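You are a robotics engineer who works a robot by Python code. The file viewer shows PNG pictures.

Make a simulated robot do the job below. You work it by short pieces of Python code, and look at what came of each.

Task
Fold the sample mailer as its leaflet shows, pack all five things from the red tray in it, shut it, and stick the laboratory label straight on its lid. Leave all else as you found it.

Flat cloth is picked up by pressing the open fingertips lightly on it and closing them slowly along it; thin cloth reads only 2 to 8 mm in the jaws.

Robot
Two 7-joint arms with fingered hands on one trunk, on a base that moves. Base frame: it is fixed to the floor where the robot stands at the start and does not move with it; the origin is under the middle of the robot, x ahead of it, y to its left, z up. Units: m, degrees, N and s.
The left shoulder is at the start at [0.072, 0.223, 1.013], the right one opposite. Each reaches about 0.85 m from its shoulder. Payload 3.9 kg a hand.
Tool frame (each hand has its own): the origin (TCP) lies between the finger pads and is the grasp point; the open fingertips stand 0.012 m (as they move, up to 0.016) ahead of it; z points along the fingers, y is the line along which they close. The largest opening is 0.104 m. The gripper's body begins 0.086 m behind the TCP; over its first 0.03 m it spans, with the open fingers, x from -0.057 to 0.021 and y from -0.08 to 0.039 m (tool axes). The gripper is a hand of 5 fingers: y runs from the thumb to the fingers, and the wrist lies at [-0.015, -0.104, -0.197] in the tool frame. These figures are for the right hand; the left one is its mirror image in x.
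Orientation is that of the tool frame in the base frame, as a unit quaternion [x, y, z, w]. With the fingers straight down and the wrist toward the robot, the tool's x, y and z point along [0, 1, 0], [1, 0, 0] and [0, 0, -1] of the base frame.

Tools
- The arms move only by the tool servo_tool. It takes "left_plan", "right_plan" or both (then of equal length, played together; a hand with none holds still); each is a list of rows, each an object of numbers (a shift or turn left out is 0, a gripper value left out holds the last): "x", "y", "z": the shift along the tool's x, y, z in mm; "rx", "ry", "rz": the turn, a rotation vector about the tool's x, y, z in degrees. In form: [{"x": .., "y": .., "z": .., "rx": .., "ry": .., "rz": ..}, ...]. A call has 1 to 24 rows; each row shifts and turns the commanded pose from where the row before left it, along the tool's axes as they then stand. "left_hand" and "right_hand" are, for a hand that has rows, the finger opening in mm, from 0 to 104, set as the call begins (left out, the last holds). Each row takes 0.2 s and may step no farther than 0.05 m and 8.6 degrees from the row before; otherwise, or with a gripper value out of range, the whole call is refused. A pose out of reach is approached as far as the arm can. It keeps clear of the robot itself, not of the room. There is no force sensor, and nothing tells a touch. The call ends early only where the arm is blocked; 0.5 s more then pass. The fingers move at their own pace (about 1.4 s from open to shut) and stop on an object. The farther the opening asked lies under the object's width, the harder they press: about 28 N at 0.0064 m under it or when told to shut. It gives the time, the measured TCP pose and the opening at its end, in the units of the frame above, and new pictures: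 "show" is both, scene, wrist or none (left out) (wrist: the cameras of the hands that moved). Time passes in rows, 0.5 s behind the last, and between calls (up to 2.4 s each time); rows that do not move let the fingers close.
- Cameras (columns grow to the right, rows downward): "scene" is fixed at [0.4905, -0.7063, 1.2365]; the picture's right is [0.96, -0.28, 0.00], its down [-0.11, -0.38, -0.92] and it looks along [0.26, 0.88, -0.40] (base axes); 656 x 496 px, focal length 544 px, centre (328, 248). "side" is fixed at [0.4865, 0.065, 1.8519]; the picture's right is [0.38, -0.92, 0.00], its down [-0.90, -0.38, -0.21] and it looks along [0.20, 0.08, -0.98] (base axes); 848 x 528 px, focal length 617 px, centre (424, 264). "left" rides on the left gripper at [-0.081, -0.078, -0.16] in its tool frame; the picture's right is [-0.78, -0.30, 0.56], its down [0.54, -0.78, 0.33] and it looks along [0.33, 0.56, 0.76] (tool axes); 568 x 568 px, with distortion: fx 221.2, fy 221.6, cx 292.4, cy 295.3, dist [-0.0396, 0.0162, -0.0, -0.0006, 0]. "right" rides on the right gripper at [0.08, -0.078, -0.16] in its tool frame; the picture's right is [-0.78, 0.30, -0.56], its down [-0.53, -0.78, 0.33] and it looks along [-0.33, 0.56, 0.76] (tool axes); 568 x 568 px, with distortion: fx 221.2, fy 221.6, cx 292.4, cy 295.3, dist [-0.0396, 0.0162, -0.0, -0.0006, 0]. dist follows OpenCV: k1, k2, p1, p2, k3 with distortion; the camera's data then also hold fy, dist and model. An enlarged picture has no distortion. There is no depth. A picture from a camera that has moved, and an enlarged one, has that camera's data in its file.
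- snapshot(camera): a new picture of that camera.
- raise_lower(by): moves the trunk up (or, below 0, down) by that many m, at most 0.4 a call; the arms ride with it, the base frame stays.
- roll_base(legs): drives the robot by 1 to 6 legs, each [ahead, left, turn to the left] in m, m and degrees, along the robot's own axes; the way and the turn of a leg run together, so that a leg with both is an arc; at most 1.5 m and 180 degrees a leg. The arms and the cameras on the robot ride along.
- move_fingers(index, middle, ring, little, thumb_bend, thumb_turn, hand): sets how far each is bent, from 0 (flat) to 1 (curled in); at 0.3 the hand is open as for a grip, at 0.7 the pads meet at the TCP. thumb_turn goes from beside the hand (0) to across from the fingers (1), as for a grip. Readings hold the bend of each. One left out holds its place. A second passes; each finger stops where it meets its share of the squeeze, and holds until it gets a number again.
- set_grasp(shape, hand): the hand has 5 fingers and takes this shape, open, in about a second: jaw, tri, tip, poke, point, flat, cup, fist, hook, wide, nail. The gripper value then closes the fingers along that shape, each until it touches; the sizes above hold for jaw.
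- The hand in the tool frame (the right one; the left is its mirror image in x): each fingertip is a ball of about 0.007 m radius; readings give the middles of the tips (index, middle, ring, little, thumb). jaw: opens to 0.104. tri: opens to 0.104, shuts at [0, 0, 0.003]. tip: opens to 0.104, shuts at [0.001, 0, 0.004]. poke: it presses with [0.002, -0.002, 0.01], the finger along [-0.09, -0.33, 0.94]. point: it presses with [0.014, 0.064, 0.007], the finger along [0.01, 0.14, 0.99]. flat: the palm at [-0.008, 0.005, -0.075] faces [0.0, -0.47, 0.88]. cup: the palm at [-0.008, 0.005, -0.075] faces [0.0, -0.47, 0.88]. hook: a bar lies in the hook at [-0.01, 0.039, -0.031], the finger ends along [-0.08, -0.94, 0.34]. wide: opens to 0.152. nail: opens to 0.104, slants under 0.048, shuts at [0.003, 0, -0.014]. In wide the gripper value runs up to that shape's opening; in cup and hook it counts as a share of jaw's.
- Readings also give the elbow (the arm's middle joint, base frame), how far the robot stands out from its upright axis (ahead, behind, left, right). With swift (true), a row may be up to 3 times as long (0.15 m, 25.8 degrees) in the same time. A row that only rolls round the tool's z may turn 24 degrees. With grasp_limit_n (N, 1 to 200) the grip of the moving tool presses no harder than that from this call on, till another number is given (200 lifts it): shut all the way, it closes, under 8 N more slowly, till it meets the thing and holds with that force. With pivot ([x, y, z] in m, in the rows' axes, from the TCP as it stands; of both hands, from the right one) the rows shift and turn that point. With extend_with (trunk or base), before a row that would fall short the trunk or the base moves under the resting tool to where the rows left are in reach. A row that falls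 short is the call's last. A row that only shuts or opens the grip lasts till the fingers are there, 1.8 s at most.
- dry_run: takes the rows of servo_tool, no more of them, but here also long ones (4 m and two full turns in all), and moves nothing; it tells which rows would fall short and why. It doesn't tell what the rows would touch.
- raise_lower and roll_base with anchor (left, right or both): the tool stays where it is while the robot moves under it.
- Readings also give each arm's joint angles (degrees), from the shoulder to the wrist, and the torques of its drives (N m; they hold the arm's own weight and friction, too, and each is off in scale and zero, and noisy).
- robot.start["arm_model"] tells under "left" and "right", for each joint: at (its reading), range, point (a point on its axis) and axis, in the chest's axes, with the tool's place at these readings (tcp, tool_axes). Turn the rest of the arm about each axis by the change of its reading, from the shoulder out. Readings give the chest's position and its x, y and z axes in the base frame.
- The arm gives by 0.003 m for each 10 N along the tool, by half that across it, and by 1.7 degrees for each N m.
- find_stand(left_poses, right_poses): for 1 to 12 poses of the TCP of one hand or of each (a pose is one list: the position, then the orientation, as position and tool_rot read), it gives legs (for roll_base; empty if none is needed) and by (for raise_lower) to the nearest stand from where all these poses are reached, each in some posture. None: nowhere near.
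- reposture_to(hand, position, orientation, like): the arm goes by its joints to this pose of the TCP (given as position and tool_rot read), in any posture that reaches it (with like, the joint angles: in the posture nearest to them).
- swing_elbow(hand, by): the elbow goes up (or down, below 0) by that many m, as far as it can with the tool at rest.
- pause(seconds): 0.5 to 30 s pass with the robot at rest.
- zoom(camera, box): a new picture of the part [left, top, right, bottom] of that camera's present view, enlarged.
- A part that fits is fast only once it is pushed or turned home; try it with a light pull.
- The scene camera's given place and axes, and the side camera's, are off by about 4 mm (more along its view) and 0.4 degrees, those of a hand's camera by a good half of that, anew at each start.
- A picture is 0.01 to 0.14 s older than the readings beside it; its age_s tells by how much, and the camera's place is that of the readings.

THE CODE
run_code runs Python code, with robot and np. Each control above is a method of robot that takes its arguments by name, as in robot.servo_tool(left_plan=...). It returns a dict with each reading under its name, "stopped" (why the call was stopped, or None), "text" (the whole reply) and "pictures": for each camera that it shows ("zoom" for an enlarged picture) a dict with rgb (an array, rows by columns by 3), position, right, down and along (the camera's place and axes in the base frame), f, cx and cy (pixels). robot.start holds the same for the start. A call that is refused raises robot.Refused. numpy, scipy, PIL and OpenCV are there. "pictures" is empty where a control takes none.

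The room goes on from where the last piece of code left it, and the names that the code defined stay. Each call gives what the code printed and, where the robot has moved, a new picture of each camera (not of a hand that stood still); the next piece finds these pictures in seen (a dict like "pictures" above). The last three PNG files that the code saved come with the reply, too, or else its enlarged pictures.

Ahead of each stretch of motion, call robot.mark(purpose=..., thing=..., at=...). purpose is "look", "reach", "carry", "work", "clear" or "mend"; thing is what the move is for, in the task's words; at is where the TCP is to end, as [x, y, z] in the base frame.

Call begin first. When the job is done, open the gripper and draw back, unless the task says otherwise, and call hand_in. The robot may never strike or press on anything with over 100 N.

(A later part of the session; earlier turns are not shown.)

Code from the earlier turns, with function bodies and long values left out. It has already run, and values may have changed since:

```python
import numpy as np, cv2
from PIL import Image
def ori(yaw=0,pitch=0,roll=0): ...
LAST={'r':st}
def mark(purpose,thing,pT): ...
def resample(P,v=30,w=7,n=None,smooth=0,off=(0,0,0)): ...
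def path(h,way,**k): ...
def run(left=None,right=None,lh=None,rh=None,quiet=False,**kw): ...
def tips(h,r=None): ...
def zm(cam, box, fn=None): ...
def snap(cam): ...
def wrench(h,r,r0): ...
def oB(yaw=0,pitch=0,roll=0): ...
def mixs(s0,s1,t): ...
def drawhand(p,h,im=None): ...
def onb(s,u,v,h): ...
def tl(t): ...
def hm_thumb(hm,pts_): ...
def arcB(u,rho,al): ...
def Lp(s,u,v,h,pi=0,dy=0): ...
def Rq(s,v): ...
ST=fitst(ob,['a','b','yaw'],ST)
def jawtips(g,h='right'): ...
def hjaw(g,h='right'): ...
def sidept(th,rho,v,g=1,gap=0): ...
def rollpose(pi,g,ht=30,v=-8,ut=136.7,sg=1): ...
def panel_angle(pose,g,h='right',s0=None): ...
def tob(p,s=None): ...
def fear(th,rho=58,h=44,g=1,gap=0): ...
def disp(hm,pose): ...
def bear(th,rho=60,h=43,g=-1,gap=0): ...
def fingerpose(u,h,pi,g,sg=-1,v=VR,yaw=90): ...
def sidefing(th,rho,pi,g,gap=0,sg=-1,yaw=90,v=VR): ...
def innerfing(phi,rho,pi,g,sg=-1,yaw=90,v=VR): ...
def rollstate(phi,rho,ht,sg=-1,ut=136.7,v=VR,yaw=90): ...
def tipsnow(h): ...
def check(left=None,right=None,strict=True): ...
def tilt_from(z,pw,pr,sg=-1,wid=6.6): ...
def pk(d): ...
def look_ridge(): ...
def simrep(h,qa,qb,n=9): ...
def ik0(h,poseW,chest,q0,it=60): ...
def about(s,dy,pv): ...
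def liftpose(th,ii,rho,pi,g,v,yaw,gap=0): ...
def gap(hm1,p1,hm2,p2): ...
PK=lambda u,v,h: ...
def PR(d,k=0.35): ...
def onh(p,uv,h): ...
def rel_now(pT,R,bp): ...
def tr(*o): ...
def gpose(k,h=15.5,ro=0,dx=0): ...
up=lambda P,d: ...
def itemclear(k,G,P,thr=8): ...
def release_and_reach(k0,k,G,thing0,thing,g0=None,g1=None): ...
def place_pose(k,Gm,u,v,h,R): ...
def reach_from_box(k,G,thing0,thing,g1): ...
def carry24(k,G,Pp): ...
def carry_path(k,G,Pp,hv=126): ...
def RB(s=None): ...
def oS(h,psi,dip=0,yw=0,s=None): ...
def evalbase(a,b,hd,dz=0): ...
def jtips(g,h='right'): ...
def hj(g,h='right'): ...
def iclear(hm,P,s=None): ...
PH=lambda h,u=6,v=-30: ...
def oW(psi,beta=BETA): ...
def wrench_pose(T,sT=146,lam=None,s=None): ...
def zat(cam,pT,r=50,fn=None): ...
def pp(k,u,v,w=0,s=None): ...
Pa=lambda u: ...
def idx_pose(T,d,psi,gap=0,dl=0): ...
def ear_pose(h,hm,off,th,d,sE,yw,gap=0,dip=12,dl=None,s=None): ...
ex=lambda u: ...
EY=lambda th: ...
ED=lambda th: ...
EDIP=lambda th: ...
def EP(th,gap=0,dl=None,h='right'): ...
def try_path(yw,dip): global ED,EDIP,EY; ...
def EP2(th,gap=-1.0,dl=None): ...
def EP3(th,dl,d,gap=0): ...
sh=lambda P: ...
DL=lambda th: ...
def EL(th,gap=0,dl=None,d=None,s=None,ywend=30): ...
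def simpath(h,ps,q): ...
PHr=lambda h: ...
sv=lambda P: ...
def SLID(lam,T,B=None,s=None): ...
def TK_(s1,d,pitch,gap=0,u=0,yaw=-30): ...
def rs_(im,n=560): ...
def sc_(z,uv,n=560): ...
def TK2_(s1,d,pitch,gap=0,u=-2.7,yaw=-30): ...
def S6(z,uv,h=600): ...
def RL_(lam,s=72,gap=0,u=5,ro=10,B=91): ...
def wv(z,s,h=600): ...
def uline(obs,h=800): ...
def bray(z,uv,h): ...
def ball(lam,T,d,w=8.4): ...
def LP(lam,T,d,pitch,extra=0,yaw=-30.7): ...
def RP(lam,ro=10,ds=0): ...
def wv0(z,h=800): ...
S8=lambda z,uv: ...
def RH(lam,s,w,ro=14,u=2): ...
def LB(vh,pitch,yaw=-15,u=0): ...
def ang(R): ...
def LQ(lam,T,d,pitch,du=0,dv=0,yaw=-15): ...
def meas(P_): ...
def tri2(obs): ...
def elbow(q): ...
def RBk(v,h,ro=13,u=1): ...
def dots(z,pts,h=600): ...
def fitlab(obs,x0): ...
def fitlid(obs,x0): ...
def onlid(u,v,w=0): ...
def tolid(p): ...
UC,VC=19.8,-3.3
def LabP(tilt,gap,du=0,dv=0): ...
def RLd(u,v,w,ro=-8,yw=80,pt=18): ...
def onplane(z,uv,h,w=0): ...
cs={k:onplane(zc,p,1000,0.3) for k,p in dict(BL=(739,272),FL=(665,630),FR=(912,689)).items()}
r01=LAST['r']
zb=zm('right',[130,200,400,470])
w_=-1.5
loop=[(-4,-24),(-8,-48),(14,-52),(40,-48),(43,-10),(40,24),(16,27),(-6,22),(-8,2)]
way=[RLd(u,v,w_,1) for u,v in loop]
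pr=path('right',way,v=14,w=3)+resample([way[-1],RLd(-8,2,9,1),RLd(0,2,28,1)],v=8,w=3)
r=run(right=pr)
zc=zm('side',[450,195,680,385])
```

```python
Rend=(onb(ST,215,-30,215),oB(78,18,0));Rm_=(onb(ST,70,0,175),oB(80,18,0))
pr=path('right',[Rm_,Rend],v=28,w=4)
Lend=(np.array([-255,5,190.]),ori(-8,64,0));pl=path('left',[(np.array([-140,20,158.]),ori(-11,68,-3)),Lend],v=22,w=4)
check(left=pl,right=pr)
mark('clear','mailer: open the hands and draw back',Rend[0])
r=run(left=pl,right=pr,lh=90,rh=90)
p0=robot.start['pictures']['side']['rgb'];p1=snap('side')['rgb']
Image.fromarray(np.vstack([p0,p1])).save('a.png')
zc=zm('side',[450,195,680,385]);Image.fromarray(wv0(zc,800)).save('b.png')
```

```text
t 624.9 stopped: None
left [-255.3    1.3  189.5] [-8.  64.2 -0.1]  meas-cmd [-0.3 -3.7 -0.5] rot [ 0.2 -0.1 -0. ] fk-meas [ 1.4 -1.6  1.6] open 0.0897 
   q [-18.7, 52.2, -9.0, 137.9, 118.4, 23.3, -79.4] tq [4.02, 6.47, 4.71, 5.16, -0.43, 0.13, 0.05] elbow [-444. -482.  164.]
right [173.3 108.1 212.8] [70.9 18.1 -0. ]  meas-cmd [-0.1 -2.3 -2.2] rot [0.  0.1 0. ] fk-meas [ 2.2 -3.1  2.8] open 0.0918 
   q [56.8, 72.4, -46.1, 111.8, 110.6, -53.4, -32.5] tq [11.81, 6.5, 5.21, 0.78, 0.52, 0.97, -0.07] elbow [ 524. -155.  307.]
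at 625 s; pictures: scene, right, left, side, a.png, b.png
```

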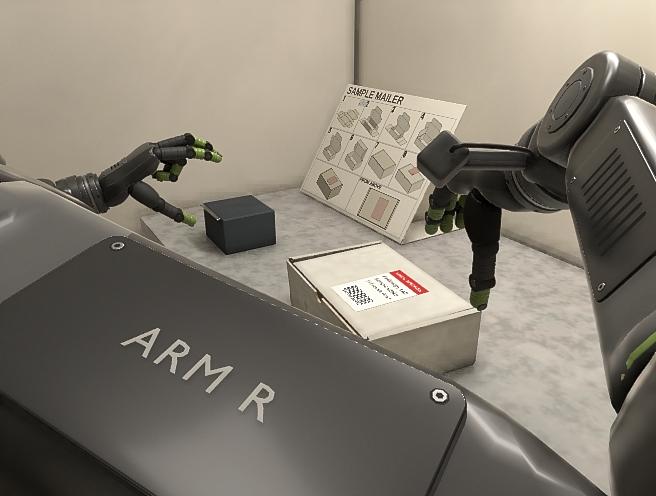

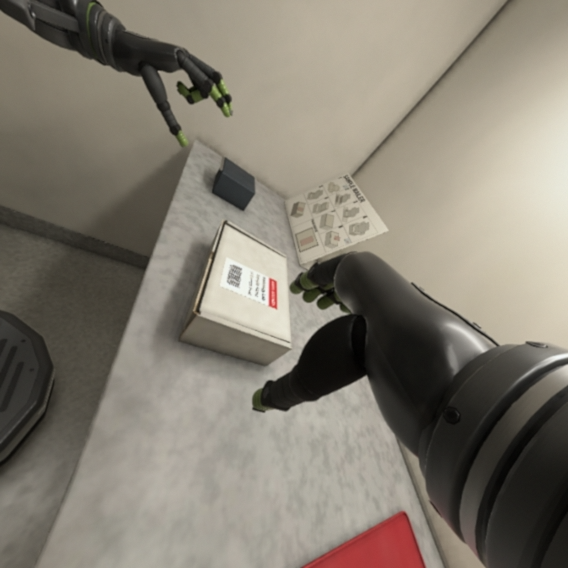

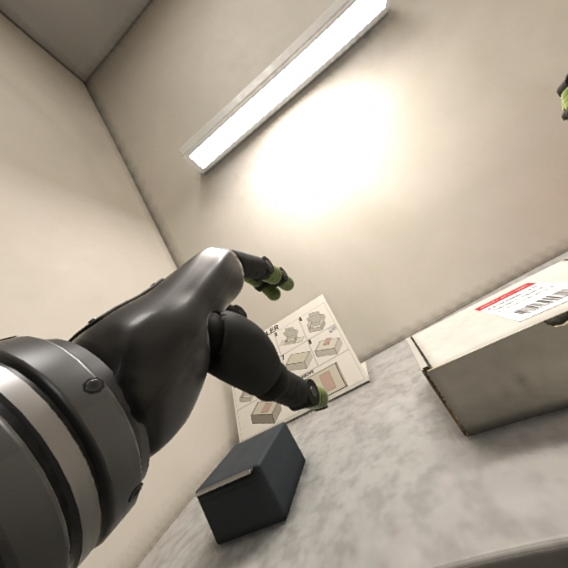

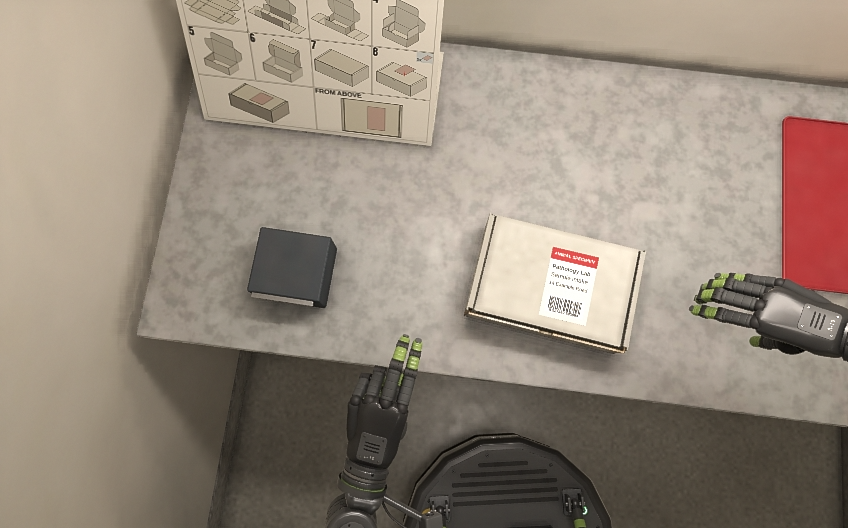

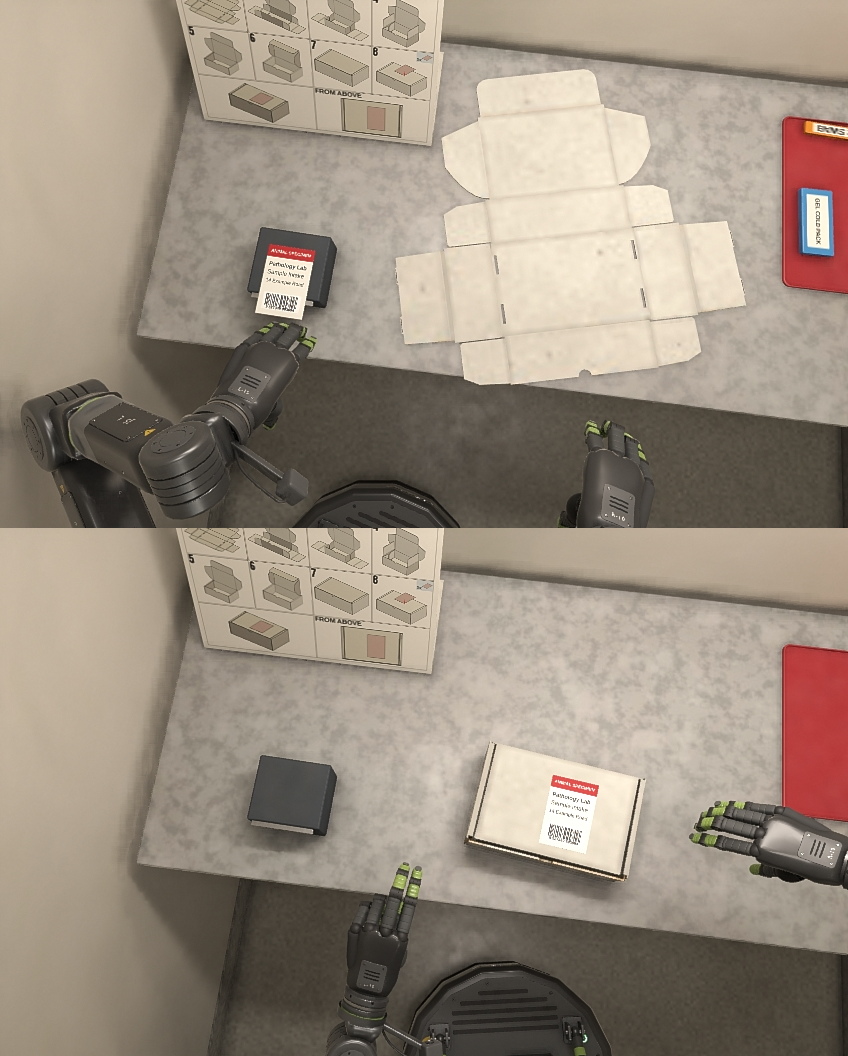

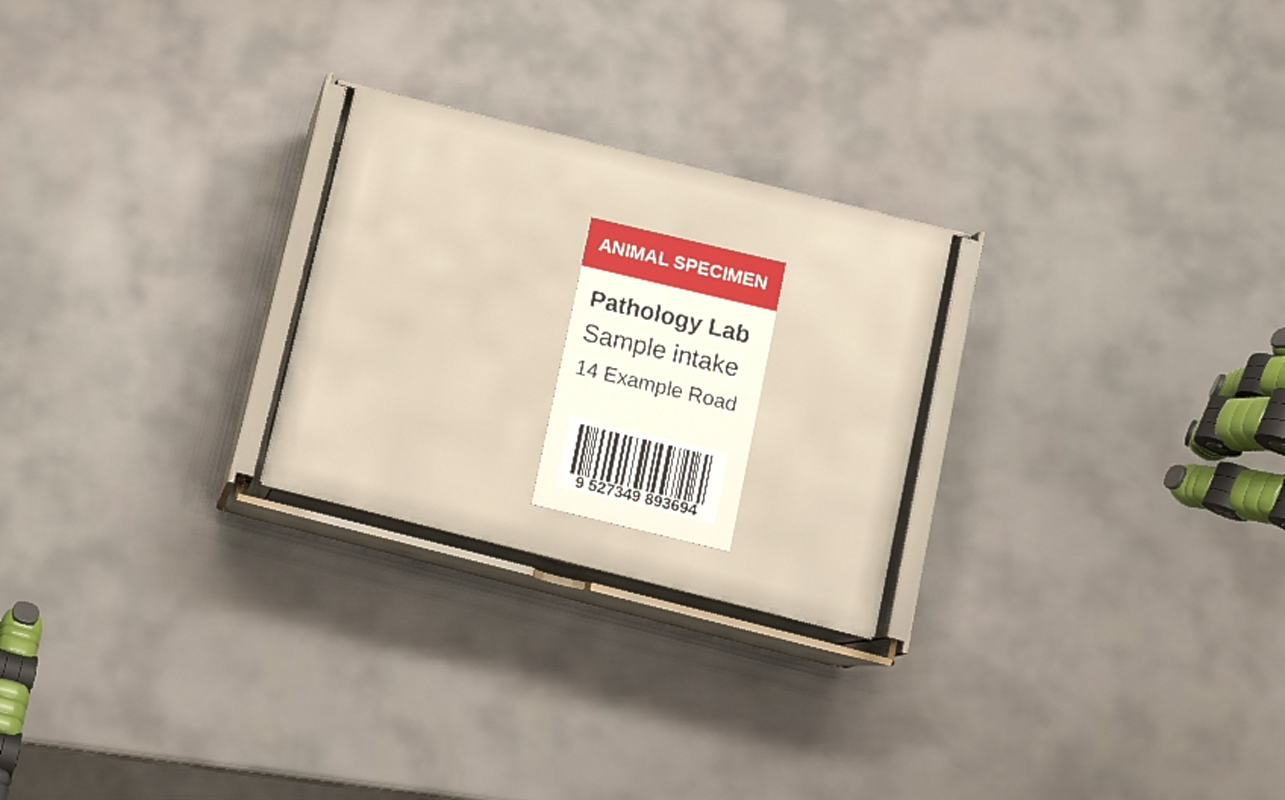

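```python
zd=zm('scene',[275,225,495,385]);zb=zm('right',[160,205,320,375])
Image.fromarray(np.hstack([wv0(zd,650),wv0(zb,650)])).save('a.png')
```

```text
at 625 s; pictures: a.png
```

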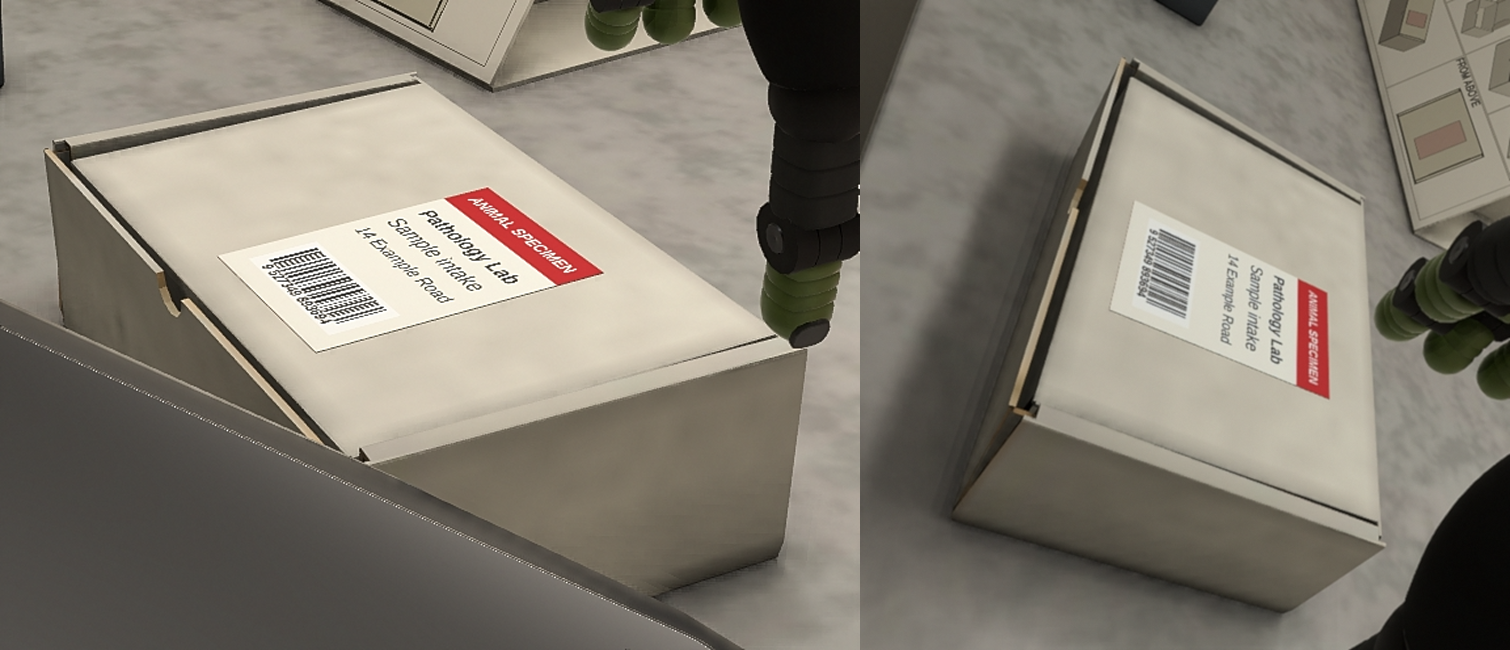

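Request:
hand_in()

```text
Handed in.
```

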